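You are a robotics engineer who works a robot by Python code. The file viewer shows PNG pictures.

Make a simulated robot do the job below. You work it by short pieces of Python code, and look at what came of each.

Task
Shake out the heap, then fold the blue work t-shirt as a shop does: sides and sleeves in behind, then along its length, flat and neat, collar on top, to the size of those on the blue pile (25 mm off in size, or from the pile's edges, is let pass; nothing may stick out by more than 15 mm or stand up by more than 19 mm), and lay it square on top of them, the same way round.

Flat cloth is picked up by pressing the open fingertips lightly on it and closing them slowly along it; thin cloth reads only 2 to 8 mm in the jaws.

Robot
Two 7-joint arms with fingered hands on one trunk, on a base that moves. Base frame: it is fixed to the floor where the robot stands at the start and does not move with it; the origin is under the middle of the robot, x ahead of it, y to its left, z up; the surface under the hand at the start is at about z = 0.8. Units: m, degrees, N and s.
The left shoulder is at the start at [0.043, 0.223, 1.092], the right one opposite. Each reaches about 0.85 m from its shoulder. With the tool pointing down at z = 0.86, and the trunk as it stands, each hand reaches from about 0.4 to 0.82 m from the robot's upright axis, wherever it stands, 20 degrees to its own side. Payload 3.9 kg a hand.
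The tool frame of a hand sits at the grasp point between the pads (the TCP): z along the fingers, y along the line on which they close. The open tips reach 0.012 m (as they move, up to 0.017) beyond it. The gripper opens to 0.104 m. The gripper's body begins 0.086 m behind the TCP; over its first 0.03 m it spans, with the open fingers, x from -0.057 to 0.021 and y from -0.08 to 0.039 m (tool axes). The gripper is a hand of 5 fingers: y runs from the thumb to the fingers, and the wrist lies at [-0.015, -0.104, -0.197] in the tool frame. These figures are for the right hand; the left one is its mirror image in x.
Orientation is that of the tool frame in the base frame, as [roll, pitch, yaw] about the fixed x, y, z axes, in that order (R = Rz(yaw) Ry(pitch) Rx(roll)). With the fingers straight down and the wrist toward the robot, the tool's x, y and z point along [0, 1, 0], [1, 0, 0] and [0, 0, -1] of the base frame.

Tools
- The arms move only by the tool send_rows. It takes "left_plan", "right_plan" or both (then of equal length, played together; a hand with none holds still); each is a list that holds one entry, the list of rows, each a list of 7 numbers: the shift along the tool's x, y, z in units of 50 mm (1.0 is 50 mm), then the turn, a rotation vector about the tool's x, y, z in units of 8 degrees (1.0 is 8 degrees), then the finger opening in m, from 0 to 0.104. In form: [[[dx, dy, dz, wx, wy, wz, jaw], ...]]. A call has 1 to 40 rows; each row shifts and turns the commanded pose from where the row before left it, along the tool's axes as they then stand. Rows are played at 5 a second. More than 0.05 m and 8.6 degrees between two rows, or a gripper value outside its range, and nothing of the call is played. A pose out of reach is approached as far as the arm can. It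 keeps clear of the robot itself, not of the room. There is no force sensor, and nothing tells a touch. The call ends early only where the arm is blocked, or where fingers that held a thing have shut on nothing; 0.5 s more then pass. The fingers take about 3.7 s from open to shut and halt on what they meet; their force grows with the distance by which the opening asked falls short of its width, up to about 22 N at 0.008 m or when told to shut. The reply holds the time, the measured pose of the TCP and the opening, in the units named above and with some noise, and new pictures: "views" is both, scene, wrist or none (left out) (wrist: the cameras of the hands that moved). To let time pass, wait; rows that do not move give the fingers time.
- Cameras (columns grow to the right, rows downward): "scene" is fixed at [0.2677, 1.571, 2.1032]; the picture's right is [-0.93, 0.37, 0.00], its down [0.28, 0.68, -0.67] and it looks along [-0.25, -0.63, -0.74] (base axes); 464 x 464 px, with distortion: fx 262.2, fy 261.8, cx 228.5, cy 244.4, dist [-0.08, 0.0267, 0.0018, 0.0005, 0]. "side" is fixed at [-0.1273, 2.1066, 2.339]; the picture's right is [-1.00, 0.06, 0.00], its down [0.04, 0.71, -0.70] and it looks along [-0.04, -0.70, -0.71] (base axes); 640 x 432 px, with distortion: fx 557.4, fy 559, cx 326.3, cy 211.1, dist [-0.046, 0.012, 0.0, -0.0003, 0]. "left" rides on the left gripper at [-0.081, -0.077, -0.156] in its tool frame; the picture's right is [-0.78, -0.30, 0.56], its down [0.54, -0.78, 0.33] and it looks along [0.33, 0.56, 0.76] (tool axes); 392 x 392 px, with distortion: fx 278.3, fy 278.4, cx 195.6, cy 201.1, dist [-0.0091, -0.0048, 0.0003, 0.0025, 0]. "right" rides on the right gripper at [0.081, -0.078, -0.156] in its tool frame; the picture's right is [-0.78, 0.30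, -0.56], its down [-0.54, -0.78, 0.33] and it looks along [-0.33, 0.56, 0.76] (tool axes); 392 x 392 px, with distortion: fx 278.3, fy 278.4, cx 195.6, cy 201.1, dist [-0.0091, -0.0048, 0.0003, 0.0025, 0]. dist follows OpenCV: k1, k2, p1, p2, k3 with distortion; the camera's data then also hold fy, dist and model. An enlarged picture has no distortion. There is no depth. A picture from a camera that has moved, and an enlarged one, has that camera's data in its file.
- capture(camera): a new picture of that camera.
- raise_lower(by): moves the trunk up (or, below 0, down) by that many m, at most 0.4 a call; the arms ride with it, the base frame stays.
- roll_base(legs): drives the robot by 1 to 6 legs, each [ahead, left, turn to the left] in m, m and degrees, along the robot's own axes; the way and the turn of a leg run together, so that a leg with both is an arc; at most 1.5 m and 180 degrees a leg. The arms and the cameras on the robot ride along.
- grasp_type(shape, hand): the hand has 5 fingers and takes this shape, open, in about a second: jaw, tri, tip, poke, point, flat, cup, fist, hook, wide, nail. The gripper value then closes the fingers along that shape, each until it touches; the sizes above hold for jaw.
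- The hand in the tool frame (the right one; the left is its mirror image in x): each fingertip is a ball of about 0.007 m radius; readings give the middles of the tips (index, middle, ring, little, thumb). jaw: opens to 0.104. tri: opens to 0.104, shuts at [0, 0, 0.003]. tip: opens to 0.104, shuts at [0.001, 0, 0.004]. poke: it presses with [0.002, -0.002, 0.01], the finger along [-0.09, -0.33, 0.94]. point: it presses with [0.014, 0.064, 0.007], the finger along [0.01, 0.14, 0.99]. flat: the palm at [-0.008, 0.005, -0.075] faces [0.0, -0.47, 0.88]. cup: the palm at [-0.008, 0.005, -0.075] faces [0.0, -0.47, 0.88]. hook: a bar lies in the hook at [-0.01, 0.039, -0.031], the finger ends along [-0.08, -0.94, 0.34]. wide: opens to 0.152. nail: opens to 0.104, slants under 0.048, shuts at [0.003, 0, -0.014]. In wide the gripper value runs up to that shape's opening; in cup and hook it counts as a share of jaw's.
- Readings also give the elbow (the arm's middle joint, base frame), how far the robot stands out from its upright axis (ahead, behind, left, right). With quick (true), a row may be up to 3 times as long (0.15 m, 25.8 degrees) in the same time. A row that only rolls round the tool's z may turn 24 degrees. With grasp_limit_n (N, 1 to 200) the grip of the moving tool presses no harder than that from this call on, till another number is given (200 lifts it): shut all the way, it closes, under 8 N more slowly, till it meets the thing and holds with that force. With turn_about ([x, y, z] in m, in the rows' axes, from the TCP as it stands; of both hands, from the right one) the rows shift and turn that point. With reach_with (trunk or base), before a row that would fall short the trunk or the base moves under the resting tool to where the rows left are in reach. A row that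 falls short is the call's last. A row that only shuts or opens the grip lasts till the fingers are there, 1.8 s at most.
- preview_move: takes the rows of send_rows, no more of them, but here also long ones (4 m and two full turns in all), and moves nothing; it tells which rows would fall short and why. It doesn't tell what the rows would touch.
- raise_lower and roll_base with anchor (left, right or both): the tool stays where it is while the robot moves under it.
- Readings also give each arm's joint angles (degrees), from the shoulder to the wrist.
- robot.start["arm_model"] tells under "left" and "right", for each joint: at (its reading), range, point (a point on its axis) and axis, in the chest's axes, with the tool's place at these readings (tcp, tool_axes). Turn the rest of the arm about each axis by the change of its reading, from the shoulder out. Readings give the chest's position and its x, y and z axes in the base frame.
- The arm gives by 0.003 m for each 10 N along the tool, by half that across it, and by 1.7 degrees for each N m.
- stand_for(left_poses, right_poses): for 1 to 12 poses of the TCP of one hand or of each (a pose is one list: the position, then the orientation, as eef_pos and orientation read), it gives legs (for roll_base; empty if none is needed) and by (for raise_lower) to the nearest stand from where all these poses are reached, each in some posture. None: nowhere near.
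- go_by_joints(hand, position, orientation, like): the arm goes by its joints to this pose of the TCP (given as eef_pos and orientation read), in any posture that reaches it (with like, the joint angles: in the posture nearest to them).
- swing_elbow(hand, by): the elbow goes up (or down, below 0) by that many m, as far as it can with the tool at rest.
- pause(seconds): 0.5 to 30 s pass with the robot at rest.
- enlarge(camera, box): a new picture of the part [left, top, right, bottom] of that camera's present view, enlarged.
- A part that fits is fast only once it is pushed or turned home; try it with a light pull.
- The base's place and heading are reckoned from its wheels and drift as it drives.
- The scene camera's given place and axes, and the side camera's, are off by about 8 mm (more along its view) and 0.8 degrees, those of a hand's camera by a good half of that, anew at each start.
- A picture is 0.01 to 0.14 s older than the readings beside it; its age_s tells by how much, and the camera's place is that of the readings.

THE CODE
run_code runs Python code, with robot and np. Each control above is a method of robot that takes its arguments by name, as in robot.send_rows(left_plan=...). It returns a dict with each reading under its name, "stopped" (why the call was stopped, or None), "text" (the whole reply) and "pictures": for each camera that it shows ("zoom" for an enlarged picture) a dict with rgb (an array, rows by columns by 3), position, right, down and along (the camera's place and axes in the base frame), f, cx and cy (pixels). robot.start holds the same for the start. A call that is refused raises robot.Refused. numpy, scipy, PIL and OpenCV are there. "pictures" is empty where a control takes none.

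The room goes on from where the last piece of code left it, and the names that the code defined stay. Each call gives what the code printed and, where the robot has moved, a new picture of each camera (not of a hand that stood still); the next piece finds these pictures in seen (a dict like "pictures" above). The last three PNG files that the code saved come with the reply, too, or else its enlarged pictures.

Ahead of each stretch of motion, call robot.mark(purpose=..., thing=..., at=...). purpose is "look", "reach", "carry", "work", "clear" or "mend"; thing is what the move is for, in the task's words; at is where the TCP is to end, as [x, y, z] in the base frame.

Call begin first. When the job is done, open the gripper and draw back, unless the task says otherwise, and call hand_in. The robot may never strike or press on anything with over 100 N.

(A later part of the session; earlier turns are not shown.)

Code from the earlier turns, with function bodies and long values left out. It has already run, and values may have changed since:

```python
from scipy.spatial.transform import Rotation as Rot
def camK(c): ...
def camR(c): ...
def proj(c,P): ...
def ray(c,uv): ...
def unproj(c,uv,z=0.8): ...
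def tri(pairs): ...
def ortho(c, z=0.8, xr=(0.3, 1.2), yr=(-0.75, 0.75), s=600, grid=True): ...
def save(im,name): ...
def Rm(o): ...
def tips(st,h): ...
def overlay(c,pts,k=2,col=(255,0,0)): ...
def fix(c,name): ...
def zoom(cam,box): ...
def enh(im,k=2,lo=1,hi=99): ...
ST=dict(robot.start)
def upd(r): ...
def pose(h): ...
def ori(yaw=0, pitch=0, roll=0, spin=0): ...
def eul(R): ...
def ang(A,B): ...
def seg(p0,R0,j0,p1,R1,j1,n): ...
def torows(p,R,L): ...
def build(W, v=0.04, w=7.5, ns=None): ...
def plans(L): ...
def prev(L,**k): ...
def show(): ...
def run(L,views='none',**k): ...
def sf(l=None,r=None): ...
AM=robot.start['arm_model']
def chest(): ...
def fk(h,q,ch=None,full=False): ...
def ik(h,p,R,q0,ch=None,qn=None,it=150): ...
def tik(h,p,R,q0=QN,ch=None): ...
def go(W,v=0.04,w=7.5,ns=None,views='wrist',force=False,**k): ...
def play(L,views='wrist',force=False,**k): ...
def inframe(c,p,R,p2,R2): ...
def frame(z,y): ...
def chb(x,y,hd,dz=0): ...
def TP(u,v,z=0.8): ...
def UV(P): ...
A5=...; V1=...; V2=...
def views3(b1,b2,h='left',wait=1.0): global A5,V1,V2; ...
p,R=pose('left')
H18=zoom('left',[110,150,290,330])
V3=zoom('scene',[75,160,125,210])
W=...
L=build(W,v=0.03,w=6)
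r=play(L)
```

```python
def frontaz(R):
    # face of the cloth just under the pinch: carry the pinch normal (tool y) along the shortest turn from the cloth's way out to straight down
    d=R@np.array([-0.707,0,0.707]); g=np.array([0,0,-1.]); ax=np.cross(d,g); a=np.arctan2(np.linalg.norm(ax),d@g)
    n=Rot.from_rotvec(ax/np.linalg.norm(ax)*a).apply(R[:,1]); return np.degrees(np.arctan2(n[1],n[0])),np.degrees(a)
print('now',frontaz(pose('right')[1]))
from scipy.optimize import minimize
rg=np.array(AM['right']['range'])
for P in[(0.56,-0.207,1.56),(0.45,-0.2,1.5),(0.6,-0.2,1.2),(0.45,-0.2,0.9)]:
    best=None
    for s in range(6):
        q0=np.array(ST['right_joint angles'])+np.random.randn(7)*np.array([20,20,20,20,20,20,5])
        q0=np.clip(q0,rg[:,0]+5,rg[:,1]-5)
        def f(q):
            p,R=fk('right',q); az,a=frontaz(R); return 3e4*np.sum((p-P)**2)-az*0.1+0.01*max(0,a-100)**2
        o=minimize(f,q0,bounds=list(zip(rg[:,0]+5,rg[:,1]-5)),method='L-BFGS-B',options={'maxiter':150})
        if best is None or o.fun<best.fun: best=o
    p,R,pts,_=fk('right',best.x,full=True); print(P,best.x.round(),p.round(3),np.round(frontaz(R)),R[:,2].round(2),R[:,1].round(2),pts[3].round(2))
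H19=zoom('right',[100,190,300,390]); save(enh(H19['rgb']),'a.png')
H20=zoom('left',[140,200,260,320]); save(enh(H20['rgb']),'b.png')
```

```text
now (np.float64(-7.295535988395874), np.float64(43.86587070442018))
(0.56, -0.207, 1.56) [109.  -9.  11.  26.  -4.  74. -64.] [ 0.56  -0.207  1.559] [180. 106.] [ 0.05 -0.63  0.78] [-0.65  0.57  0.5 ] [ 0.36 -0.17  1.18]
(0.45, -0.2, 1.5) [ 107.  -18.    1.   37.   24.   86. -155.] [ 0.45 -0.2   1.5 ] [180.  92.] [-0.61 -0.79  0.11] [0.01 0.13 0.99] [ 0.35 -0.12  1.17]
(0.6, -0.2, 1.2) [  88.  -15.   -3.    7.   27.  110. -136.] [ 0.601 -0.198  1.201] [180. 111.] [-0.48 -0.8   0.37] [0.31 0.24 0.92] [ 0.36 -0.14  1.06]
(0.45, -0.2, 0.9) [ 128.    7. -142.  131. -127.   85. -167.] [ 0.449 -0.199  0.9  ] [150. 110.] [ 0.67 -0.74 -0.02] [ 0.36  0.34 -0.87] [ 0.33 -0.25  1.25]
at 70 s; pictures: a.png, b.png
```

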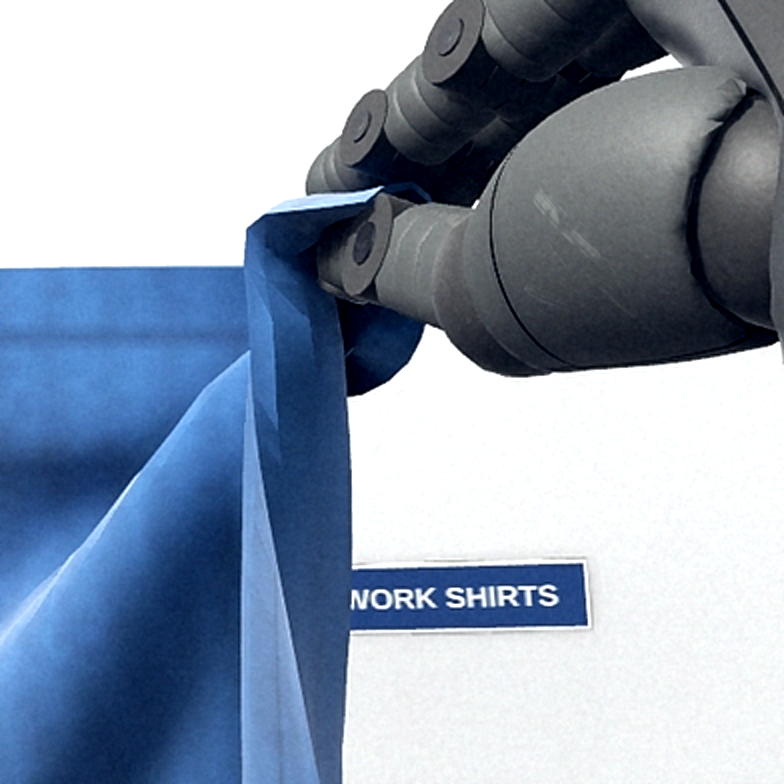

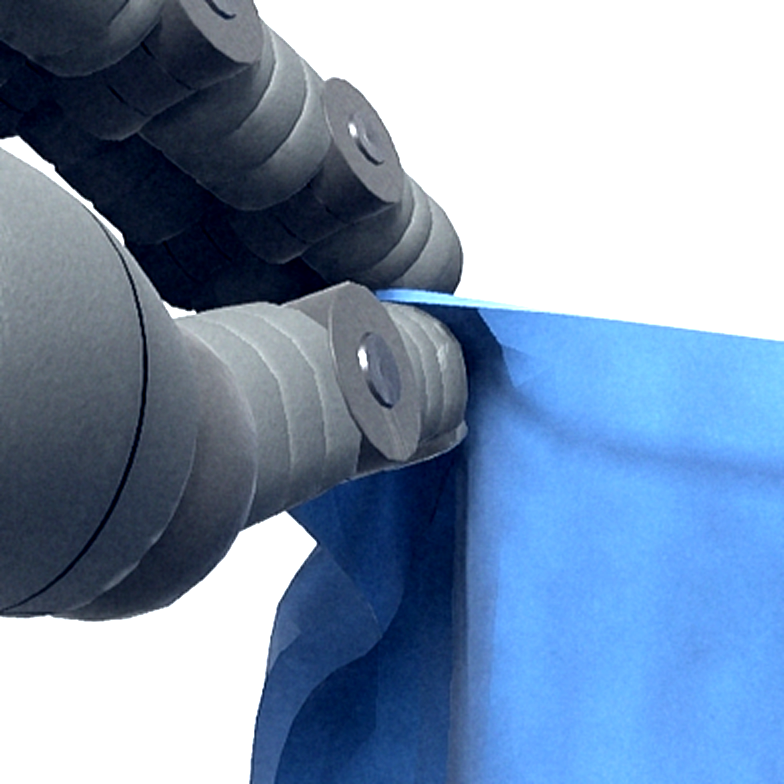

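```python
V3=zoom('scene',[80,170,135,230]); V4=zoom('side',[95,40,185,135])
save(enh(V3['rgb']),'a.png'); save(enh(V4['rgb']),'b.png')
for k,a,b in[('r armpit',(483,500),(697,195)),('r sl low',(535,628),(745,400)),('r most',(567,595),(803,350)),('r sl in',(478,538),(675,242)),('l armpit',(412,745),(470,514)),('l low',(542,868),(620,735)),('l sl',(458,858),(508,697)),('l collar',(546,815),(682,660))]:
    P,e=tri([(V1,np.array(a)/2),(V2,np.array(b)/2)]); print(k,P.round(3),e)
```

```text
r armpit [ 0.518 -0.184  1.161] [array([-0. ,  0.2]), array([ 0.1, -0.1])]
r sl low [ 0.52  -0.185  0.985] [array([0. , 0.4]), array([ 0.2, -0.5])]
r most [ 0.473 -0.208  1.011] [array([-0.1, -1.1]), array([-0.1,  1.9])]
r sl in [ 0.533 -0.145  1.142] [array([-0.2, -0.9]), array([0. , 1.5])]
l armpit [0.612 0.208 1.137] [array([-0. ,  0.4]), array([ 0.3, -0.4])]
l low [0.55  0.228 0.964] [array([-0.1,  0.6]), array([ 0.5, -0.7])]
l sl [0.623 0.215 0.992] [array([-0.3,  1.1]), array([ 0.8, -1.3])]
l collar [0.553 0.05  0.896] [array([ 0.4, -1.8]), array([-1.1,  2.8])]
at 70 s; pictures: a.png, b.png
```

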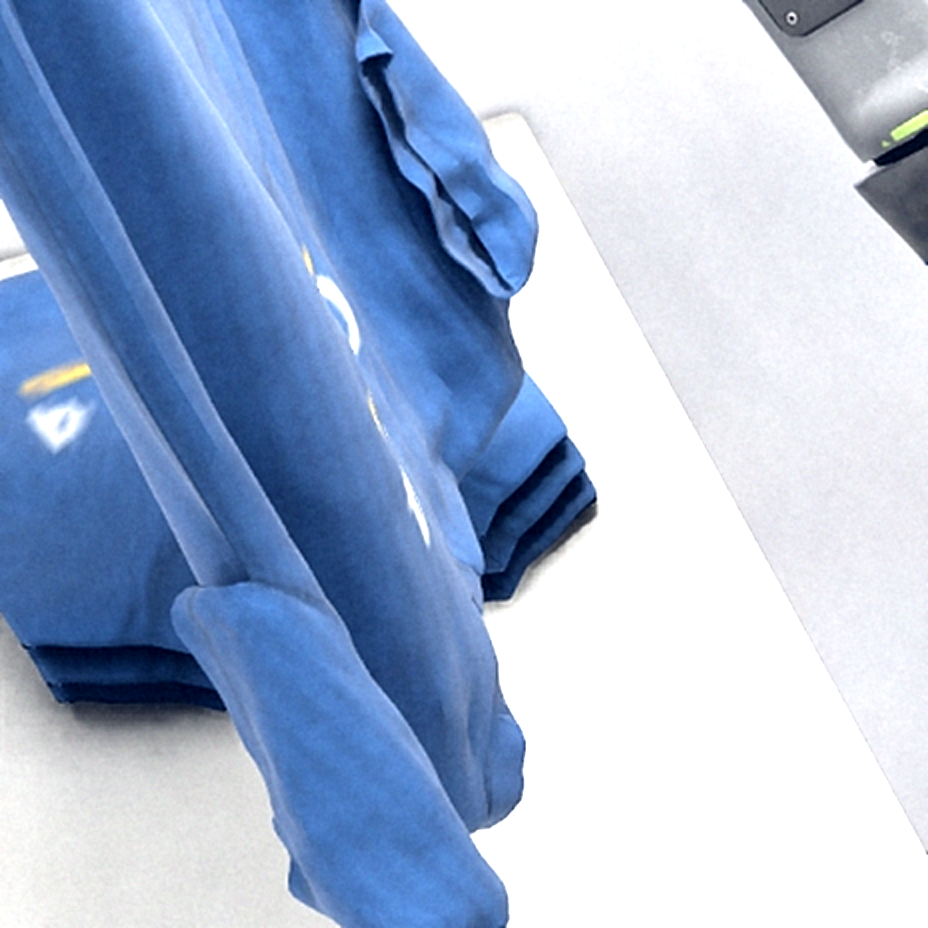

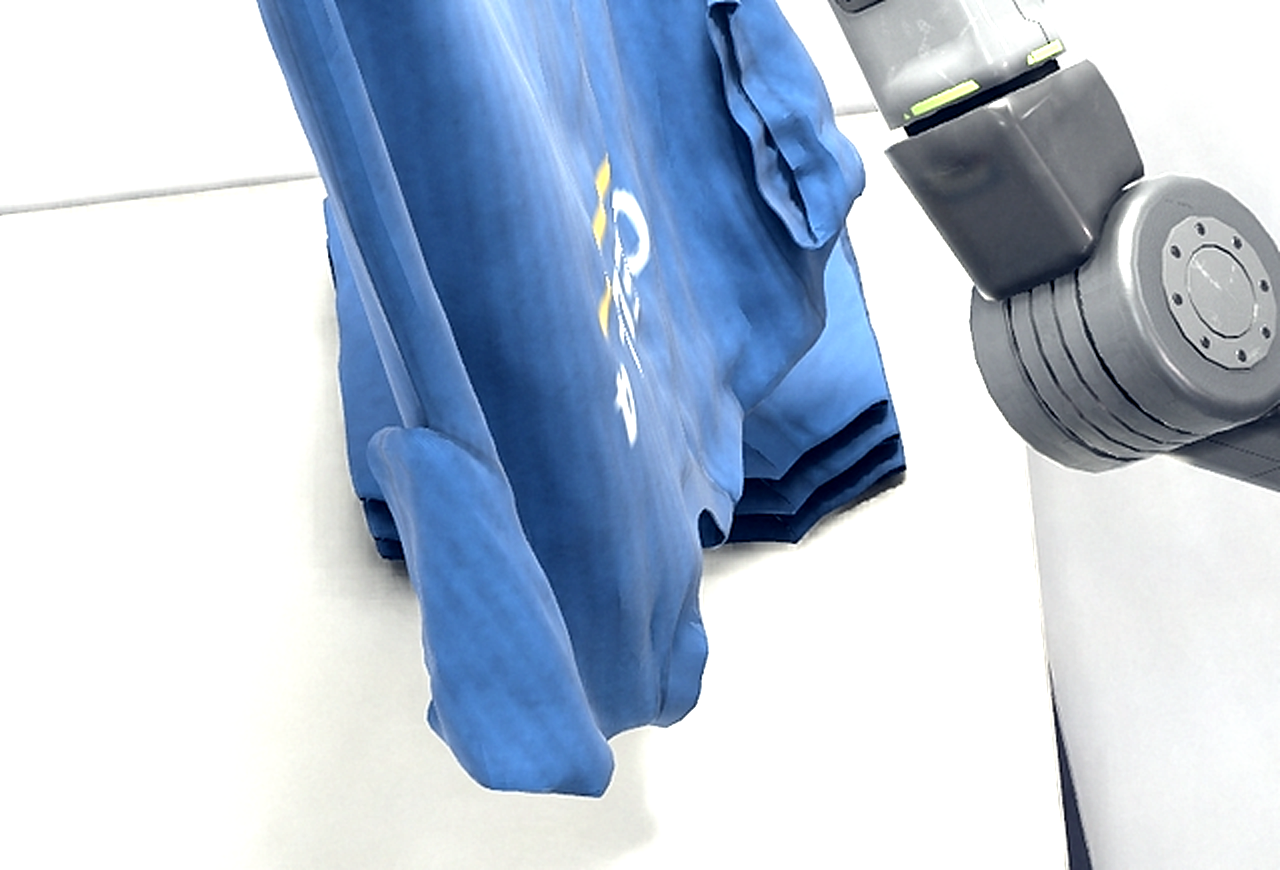

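```python
robot.mark(purpose='work',thing='blue work t-shirt (shake it out)',at=[0.53,0.2,1.55])
Rl=ori(-20,60,-40); Rr=ori(48,66,28)
L=build({'left':[((0.49,0.165,1.55),Rl,0)],'right':[((0.49,-0.235,1.545),Rr,0)]},v=0.025,w=5)
off=[(0.08,0.0,0.02),(0.09,0.09,-0.02),(0.0,0.09,0.02),(0.0,0.0,-0.01),(0.08,0,0.02),(0.09,0.09,-0.02),(0.02,0.10,0.01),(0.0,0.08,0.0),(0.01,0.06,0),(0.02,0.045,0),(0.02,0.045,0)]
for h in L:
    p,R,j=L[h][-1]; L[h]+=[(p+np.array(o),R,0) for o in off]
r=play(L,quick=True)
if r: views3([30,90,170,240],[50,0,230,150],'left',wait=1.5)
```

```text
NOT RUN: right hand would fall short: row 5, 9 (row 5: joint 7 at its end (1 is at the shoulder); short by 0.01 m and 1.0 degrees; another posture of the arm reaches the last pose; with reach_with the robot looks for a place from which the rows are in reach)
left fingertips at the last pose, as now bent (base frame): [[0.516, 0.206, 1.555], [0.517, 0.216, 1.544], [0.517, 0.23, 1.533], [0.515, 0.25, 1.528], [0.509, 0.206, 1.544]]
right fingertips at the last pose, as now bent (base frame): [[0.51, -0.182, 1.549], [0.521, -0.192, 1.542], [0.529, -0.206, 1.532], [0.534, -0.225, 1.53], [0.509, -0.187, 1.537]]
at 70 s; pictures: scene, side
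```

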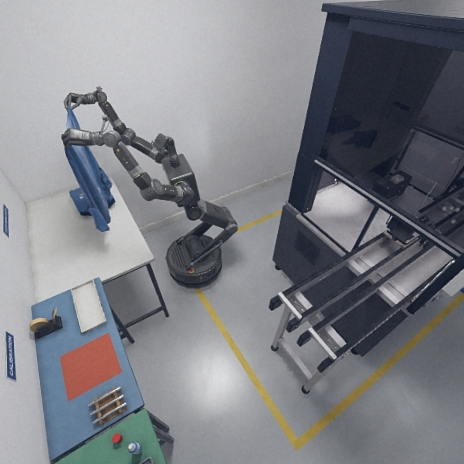

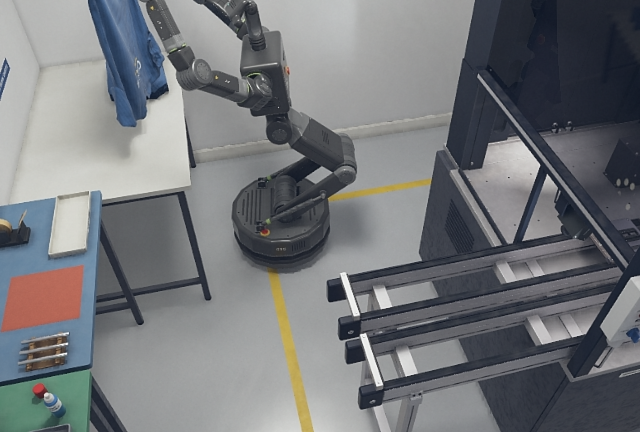

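```python
Rl=ori(-20,60,-40); Rr=ori(45,65,32)
L=build({'left':[((0.49,0.20,1.55),Rl,0)],'right':[((0.49,-0.20,1.545),Rr,0)]},v=0.025,w=5)
for h in L:
    p,R,j=L[h][-1]; L[h]+=[(p+np.array(o),R,0) for o in off]
r=play(L,quick=True)
if r: views3([30,90,170,240],[50,0,230,150],'left',wait=1.5)
```

```text
left [0.5088, 0.2457, 1.551] [119.9, 40.0, 69.8] w 0.0 elb [0.212, 0.436, 1.277] q [141.8, 43.5, -62.9, 70.7, 75.8, -63.5, 59.5]
right [0.5094, -0.1543, 1.5458] [115.4, -32.0, 134.6] w 0.0 elb [0.303, -0.364, 1.236] q [122.0, 27.1, -26.3, 67.9, -108.2, 68.0, -142.4]
t 74.7 base [0.0011, -0.0002, -0.2] chest [0.0047, 0.0005, 1.0966] [0.9932, 0.0, -0.116] trunk [-0.212, 0.179] stopped None
at 76 s; pictures: scene, right, left, side, a.png, b.png, c.png
```

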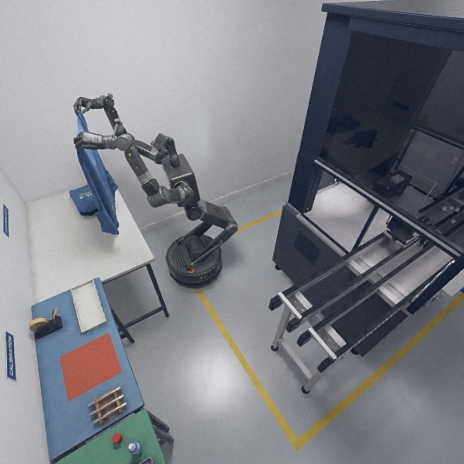

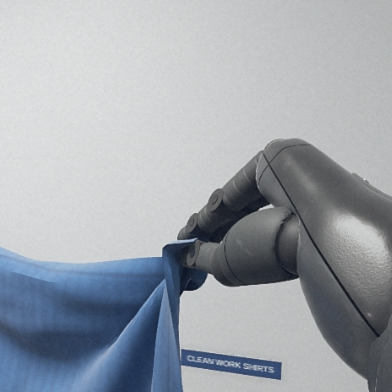

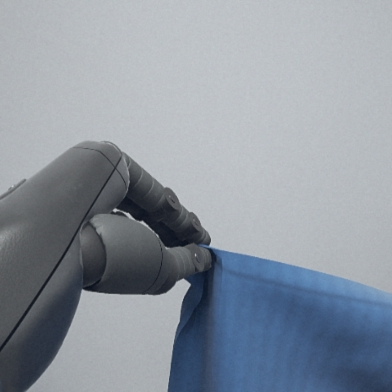

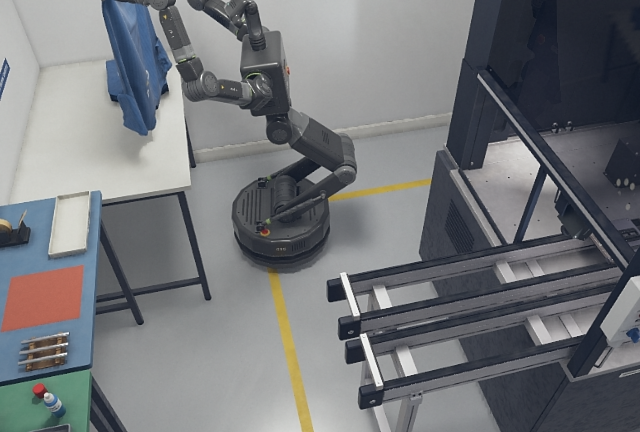

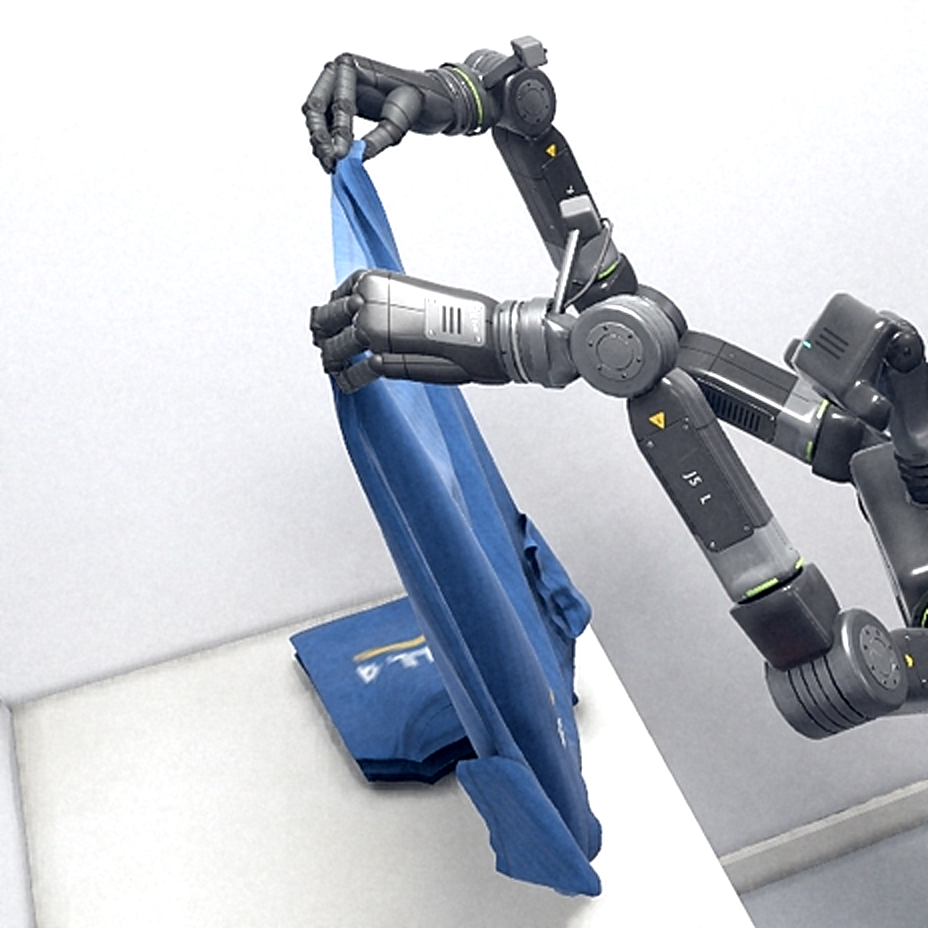

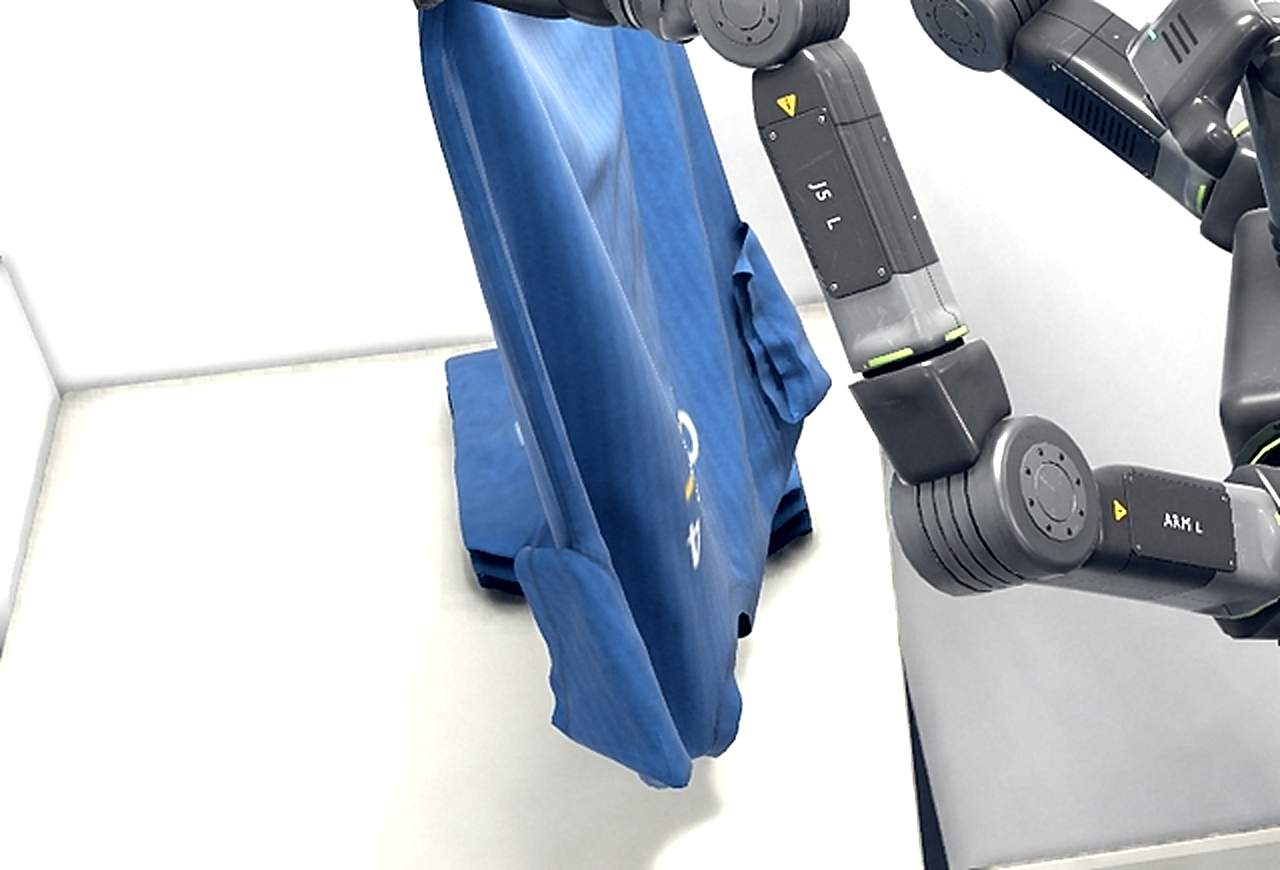

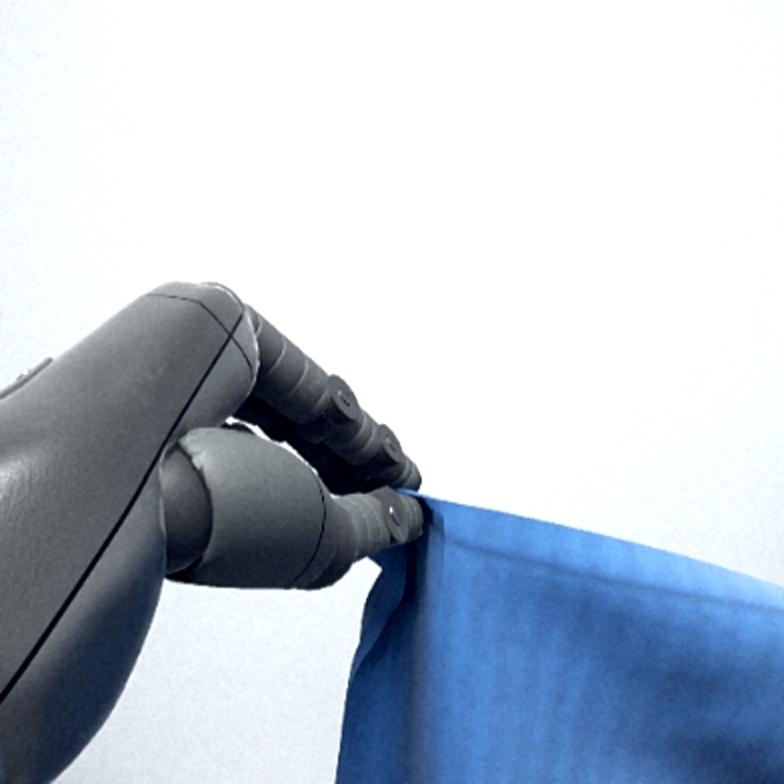

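```python
robot.mark(purpose='mend',thing='blue work t-shirt (twisted right hem corner: grip it anew)',at=[0.53,-0.02,1.19])
W={'left':[((0.53,0.2,1.6),ori(-18,63,-35),0),((0.55,0.16,1.62),ori(-15,65,-30),0),(None,None,0),(None,None,0)],
   'right':[((0.52,-0.11,1.37),ori(30,40,60),0),((0.53,0.06,1.225),ori(10,5,82),0),(None,None,0.06),((0.535,-0.03,1.19),ori(5,0,85),0.06)]}
L=build(W,v=[0.035,0.03,0.03,0.02],w=6); print([float(round(np.linalg.norm(a[0]-b[0]),3)) for a,b in zip(L['left'],L['right'])])
r=play(L)
if r: views3([40,110,170,240],[50,0,230,150],'right',wait=1.5)
```

```text
[0.387, 0.378, 0.374, 0.374, 0.378, 0.386, 0.379, 0.374, 0.373, 0.374, 0.378, 0.386, 0.396, 0.408, 0.408, 0.419, 0.431, 0.444, 0.457, 0.47]
left [0.5508, 0.1602, 1.619] [115.2, 29.8, 75.3] w 0.0 elb [0.228, 0.331, 1.341] q [148.7, 22.5, -68.8, 49.7, 63.8, -58.4, 55.1]
right [0.537, -0.0288, 1.1896] [177.6, -85.1, 97.5] w 0.0585 elb [0.306, -0.37, 0.961] q [66.7, 28.1, -24.3, 104.6, -102.8, 55.8, -100.1]
t 82.4 base [0.0011, -0.0002, -0.2] chest [0.0057, 0.0001, 1.0959] [0.9931, 0.0, -0.1176] trunk [-0.212, 0.179] stopped None
at 84 s; pictures: scene, right, left, side, a.png, b.png, c.png
```

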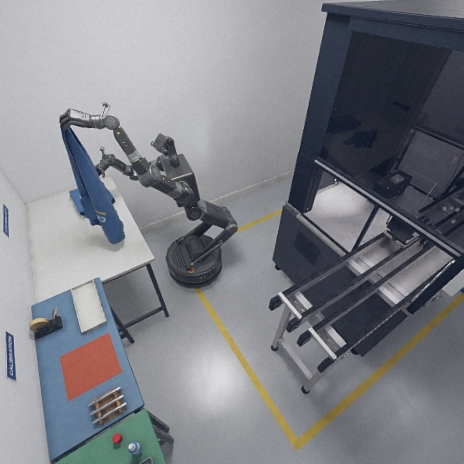

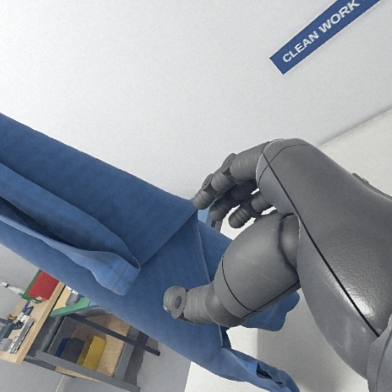

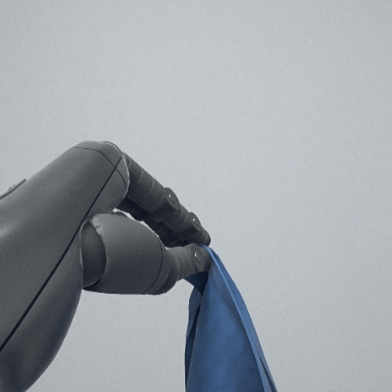

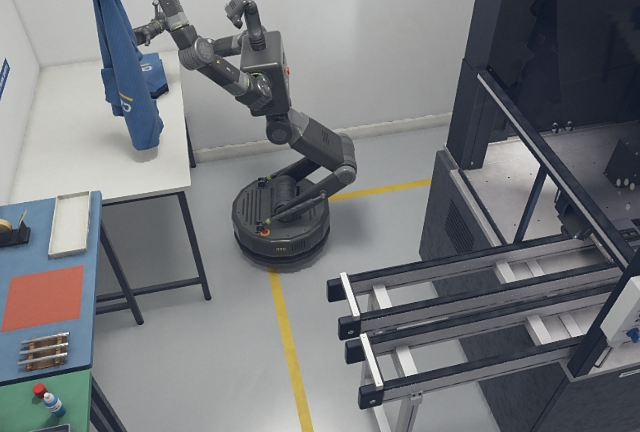

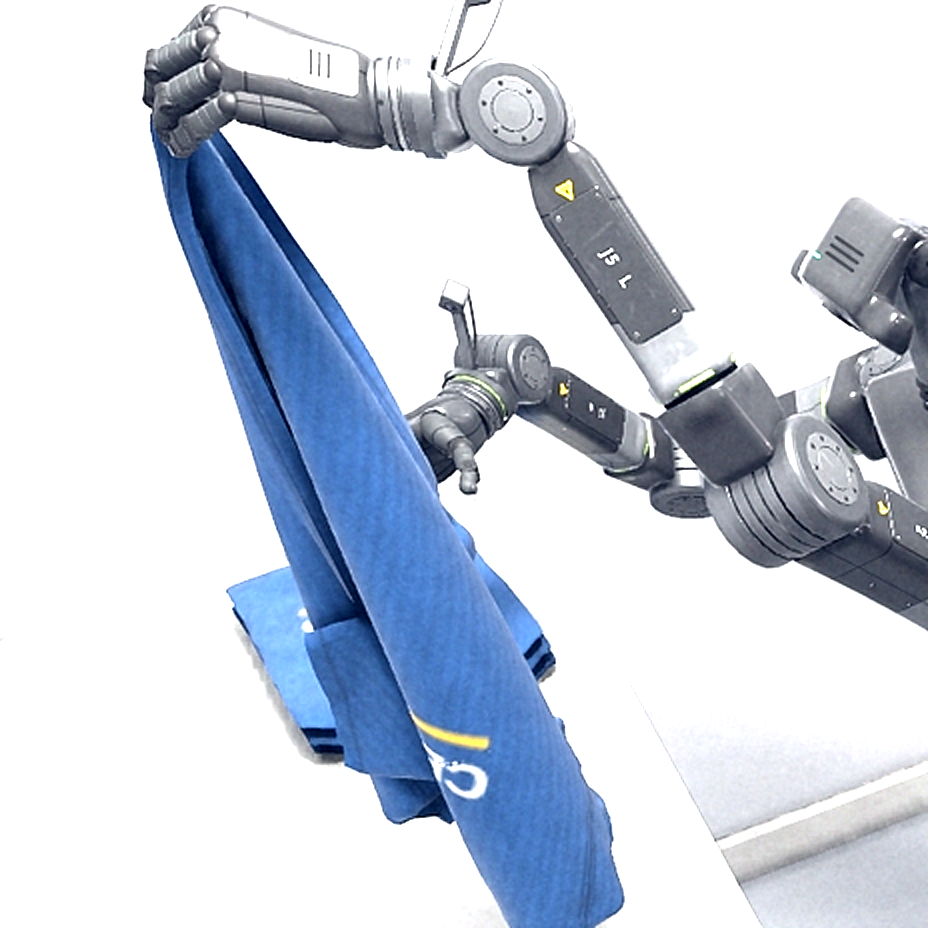

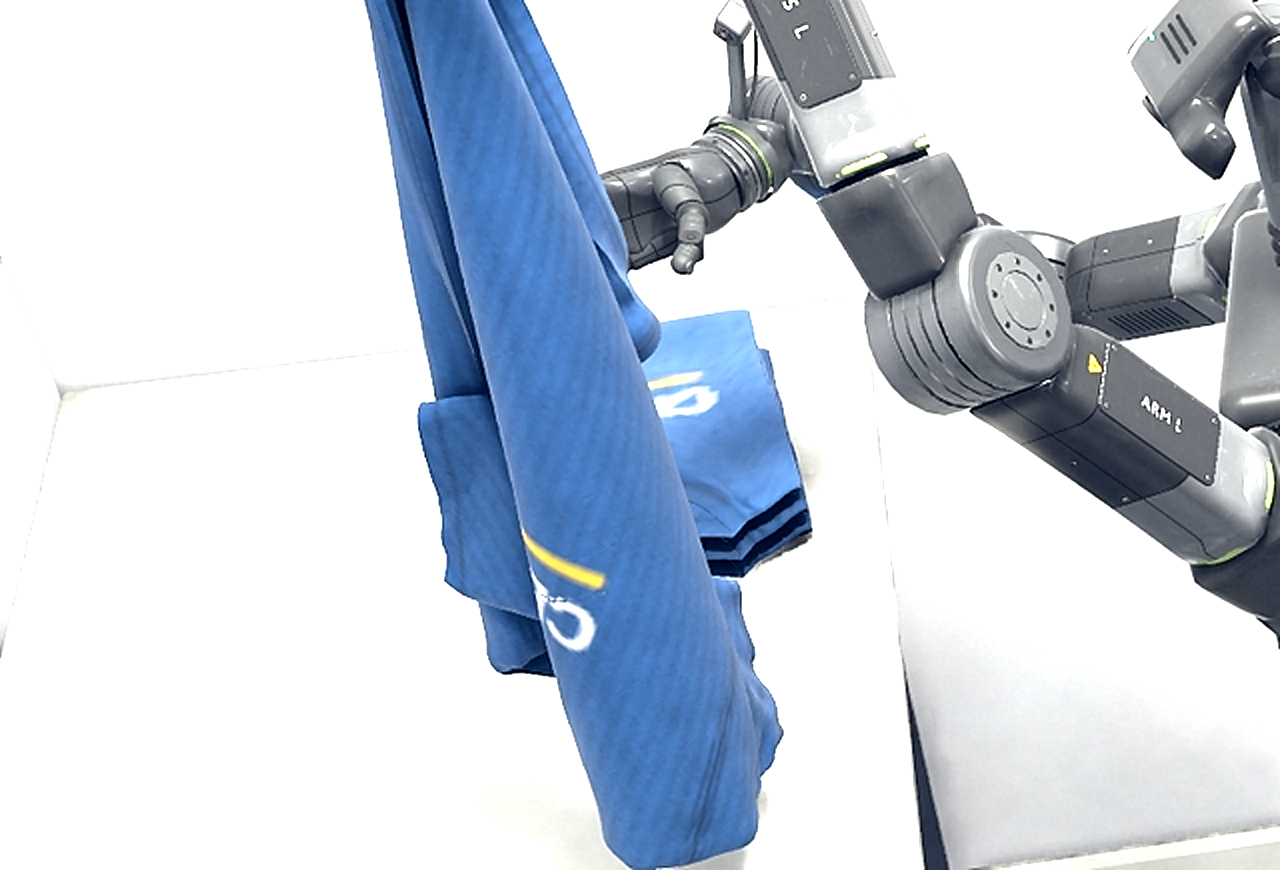

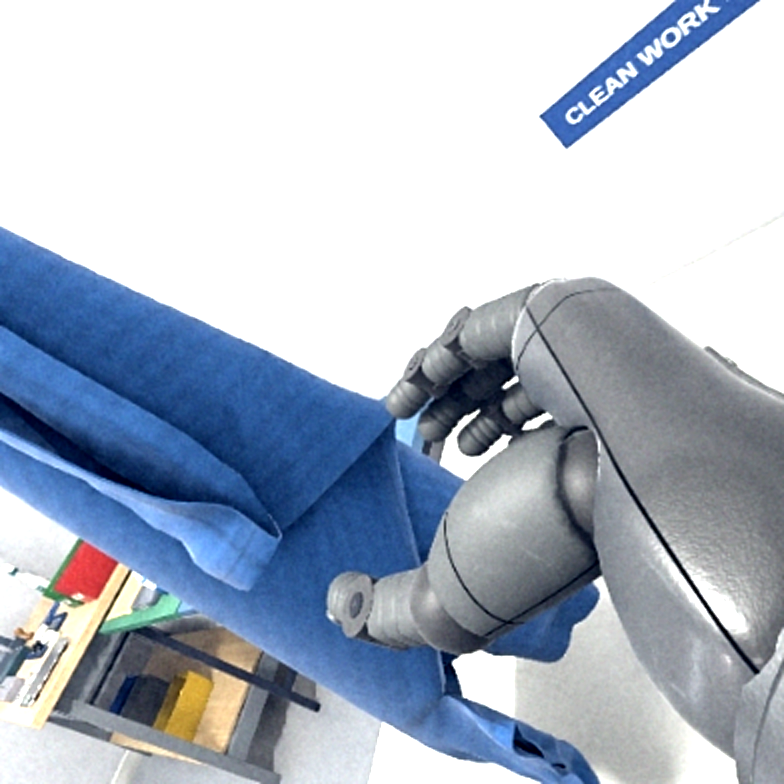

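```python
H21=zoom('right',[40,190,210,330]); V4=zoom('side',[122,20,162,65]); V3=zoom('scene',[90,160,120,190])
save(enh(H21['rgb']),'a.png'); save(enh(V4['rgb']),'b.png'); save(enh(V3['rgb']),'c.png')
p,R=pose('right')
for a in[(125,295),(141,270),(100,275)]:
    P,e=tri([(A5,a),(V2,(326,177))]); print(P.round(3),e,((P-p)@R).round(3))
```

```text
[0.505 0.077 1.178] [array([-0.1,  1.8]), array([-1. , -0.3])] [-0.002 -0.023  0.109]
[0.519 0.063 1.176] [array([-0.1, 14.1]), array([-8.9, -3.6])] [-0.006 -0.01   0.094]
[0.505 0.102 1.197] [array([-0.5, 11.6]), array([-7.9, -3. ])] [ 0.019 -0.02   0.132]
at 86 s; pictures: a.png, b.png, c.png
```

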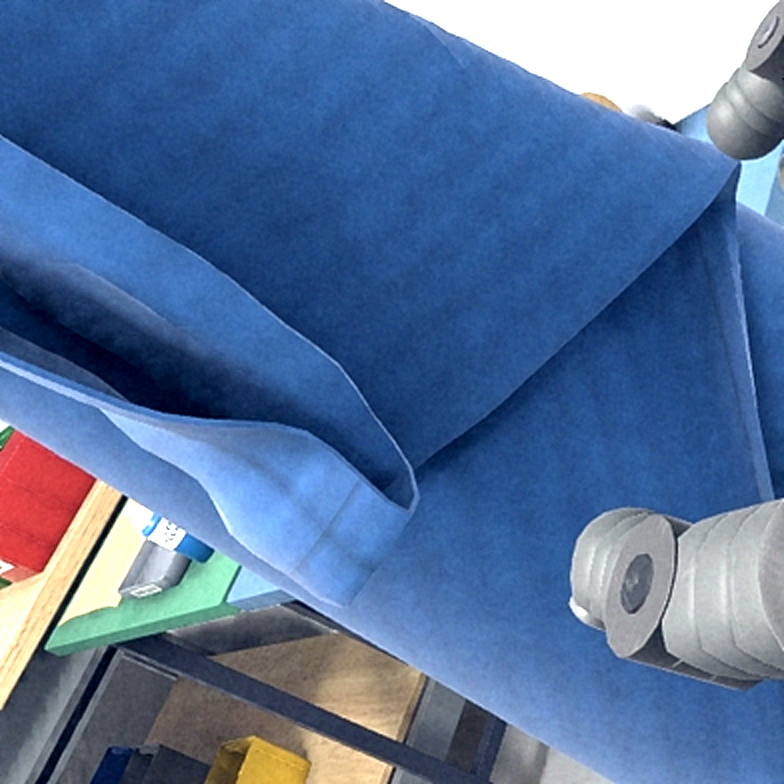

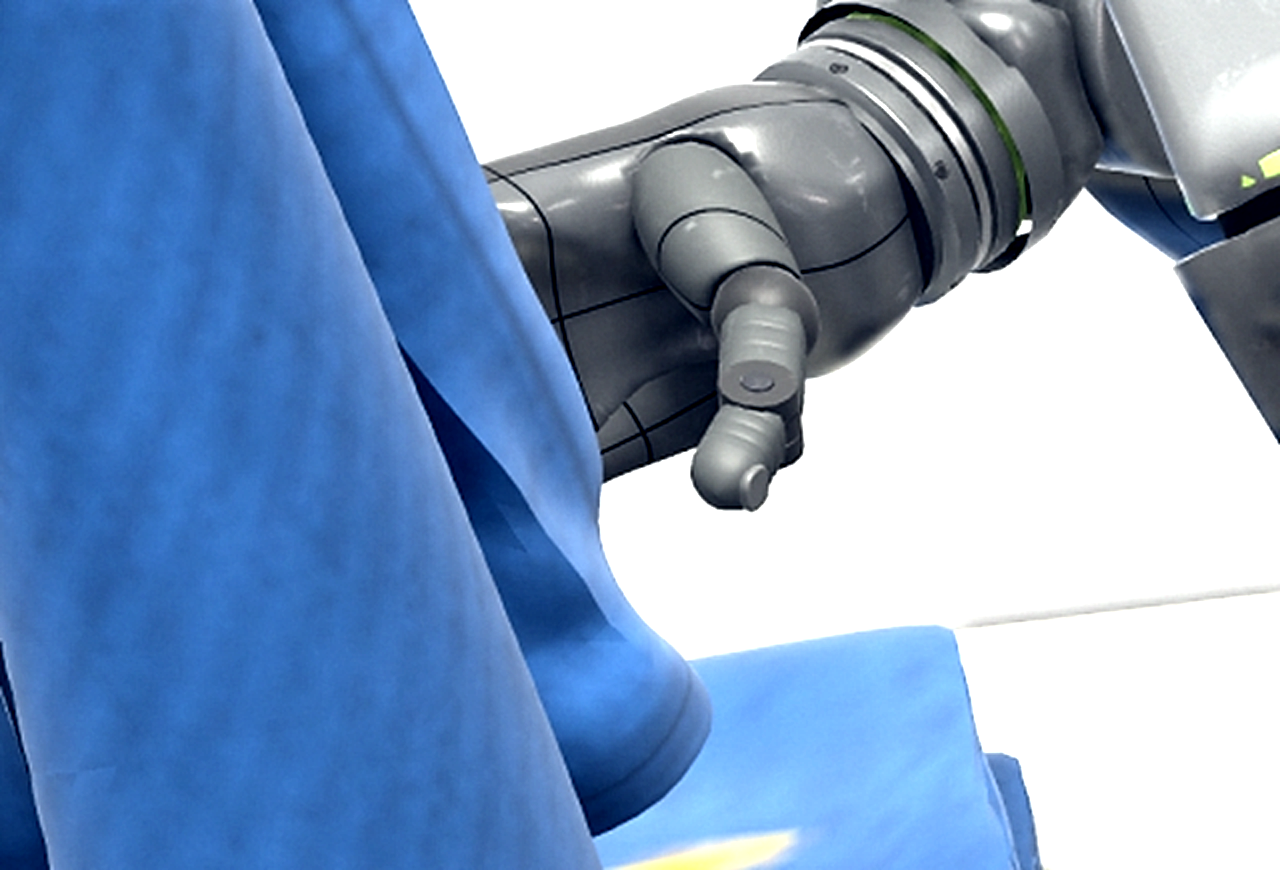

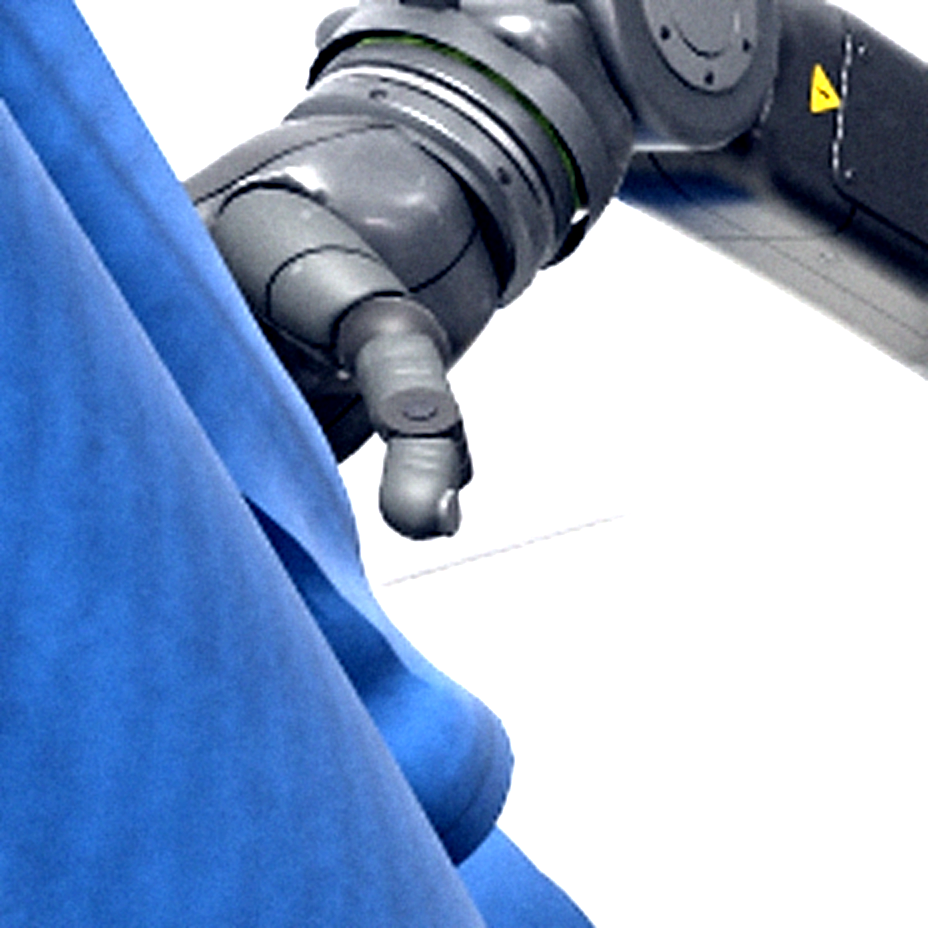

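```python
Rr=ori(15,0,85)
r=go({'right':[((0.527,0.012,1.2),Rr,0.05)]},v=0.02,w=5)
if r:
    H22=zoom('right',[80,190,250,360]); save(enh(H22['rgb']),'a.png')
```

```text
left [0.5508, 0.1608, 1.6191] [115.2, 29.9, 75.2] w 0.0 elb [0.228, 0.331, 1.341] q [148.7, 22.5, -68.8, 49.7, 63.8, -58.4, 55.1]
right [0.5272, 0.0126, 1.1999] [-180.0, -85.1, 105.0] w 0.0466 elb [0.327, -0.338, 0.974] q [70.8, 22.1, -26.5, 97.4, -94.2, 57.9, -108.4]
t 87.0 base [0.0011, -0.0002, -0.2] chest [0.0057, 0.0004, 1.0959] [0.9931, -0.0001, -0.1176] trunk [-0.212, 0.179] stopped None
at 87 s; pictures: scene, right, side, a.png
```

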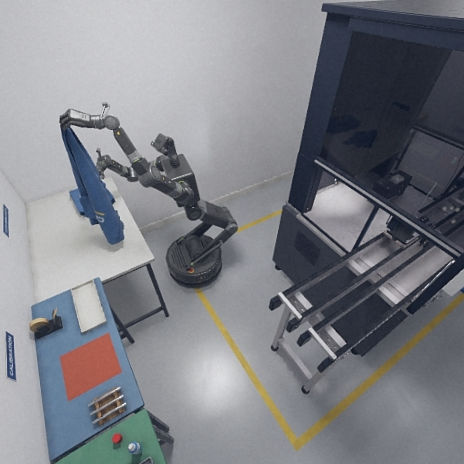

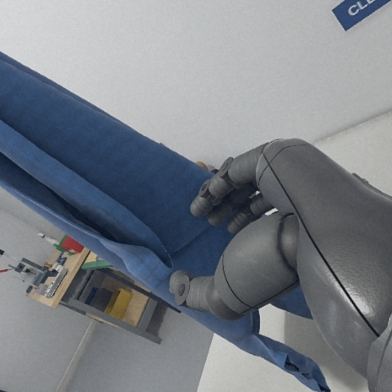

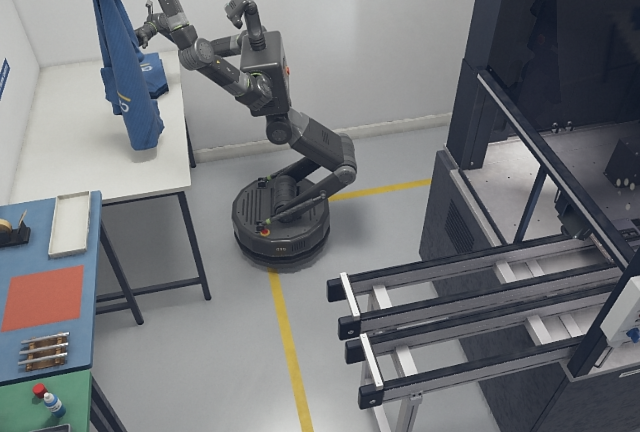

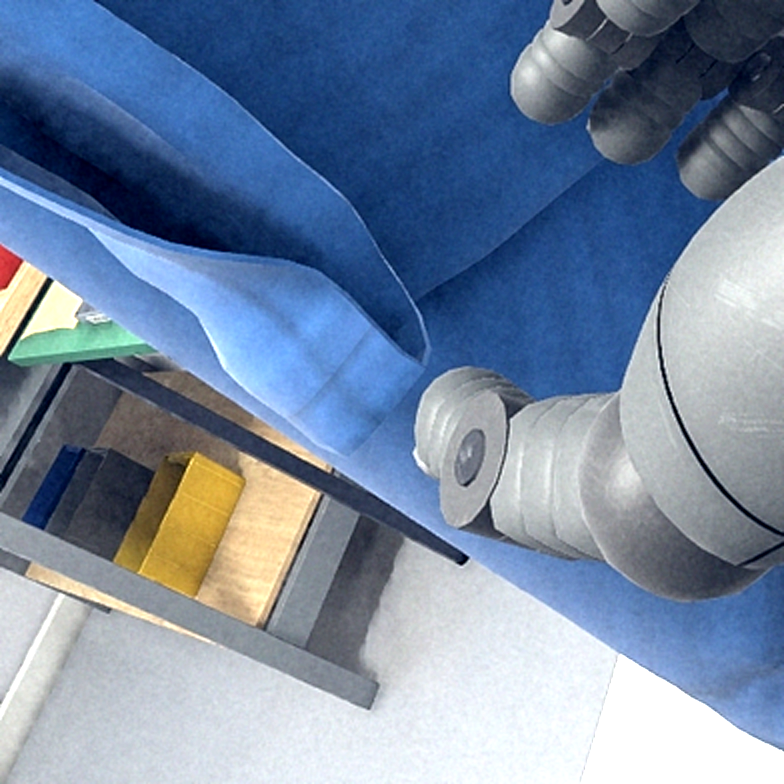

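```python
p,R=pose('right')
for k,a,b in[('corner',(415,505),(426,362)),('bend',(345,605),(347,458)),('hem front',(305,432),(316,268)),('hem back',(335,360),(345,195))]:
    P,e=tri([(H21,np.array(a)/2),(H22,np.array(b)/2)]); print(k,P.round(3),e,((P-p)@R).round(3))
print(H21['position'],H22['position'])
V4b=zoom('side',[122,20,162,65]); V3b=zoom('scene',[90,160,120,190])
print(tri([(V4b,(711/2,715/2)),(V3b,(513/2,760/2)),(H22,(173,229))]))
save(enh(V4b['rgb']),'b.png')
```

```text
corner [0.514 0.06  1.186] [array([ 2.9, -2.3]), array([-3.1,  2.2])] [-0.01  -0.001  0.05 ]
bend [0.493 0.073 1.184] [array([ 2.9, -1.9]), array([-3. ,  1.8])] [-0.01  -0.017  0.068]
hem front [0.52  0.077 1.207] [array([ 4.2, -3.1]), array([-4.4,  3.1])] [0.013 0.009 0.063]
hem back [0.534 0.076 1.209] [array([ 3.2, -2.4]), array([-3.3,  2.5])] [0.015 0.023 0.059]
[ 0.4718 -0.1833  1.2842] [ 0.49   -0.1506  1.2945]
(array([0.48900867, 0.06866537, 1.18462994]), [array([-7. ,  3.8]), array([-7.3, -3.5]), array([-4.2, 15.4])])
at 88 s; pictures: b.png
```

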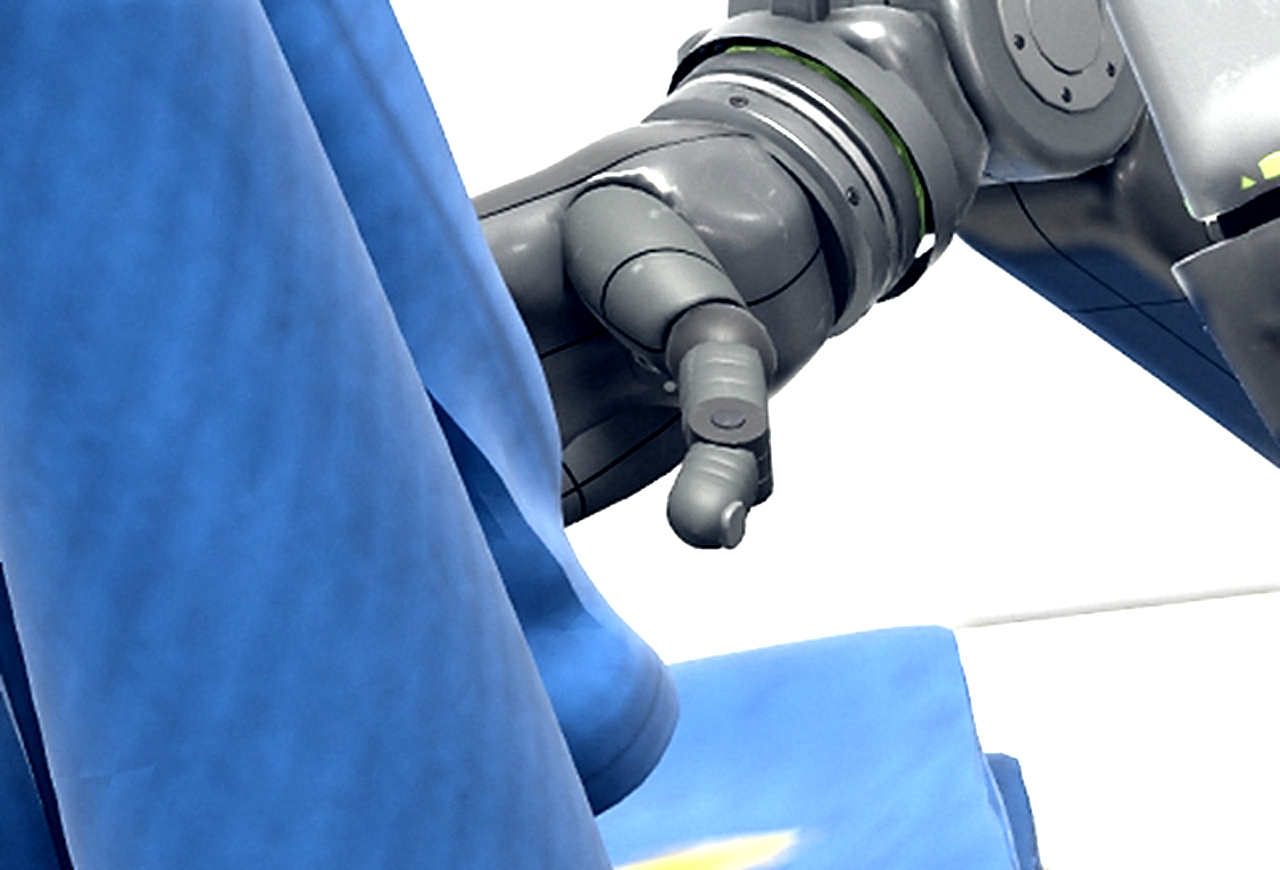

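```python
Rr=ori(32,0,88); Pg=np.array([0.514,0.085,1.202])
r=go({'right':[(Pg-Rr[:,2]*0.045,Rr,0.042),(Pg,Rr,0.04)]},v=[0.02,0.012],w=5)
if r:
    H22=zoom('right',[90,170,260,340]); save(enh(H22['rgb']),'a.png');V4b=zoom('side',[122,20,162,65]);save(enh(V4b['rgb']),'b.png')
```

```text
left [0.551, 0.1614, 1.6195] [115.1, 29.9, 75.2] w 0.0 elb [0.228, 0.331, 1.341] q [148.6, 22.4, -68.8, 49.5, 63.8, -58.3, 55.1]
right [0.5137, 0.0848, 1.2022] [-177.2, -87.9, 119.1] w 0.041 elb [0.351, -0.286, 0.998] q [76.6, 13.0, -33.8, 82.0, -75.8, 58.0, -125.6]
t 89.8 base [0.0011, -0.0002, -0.2] chest [0.0055, 0.0007, 1.0963] [0.9931, -0.0001, -0.117] trunk [-0.212, 0.179] stopped None
at 90 s; pictures: scene, right, side, a.png, b.png
```

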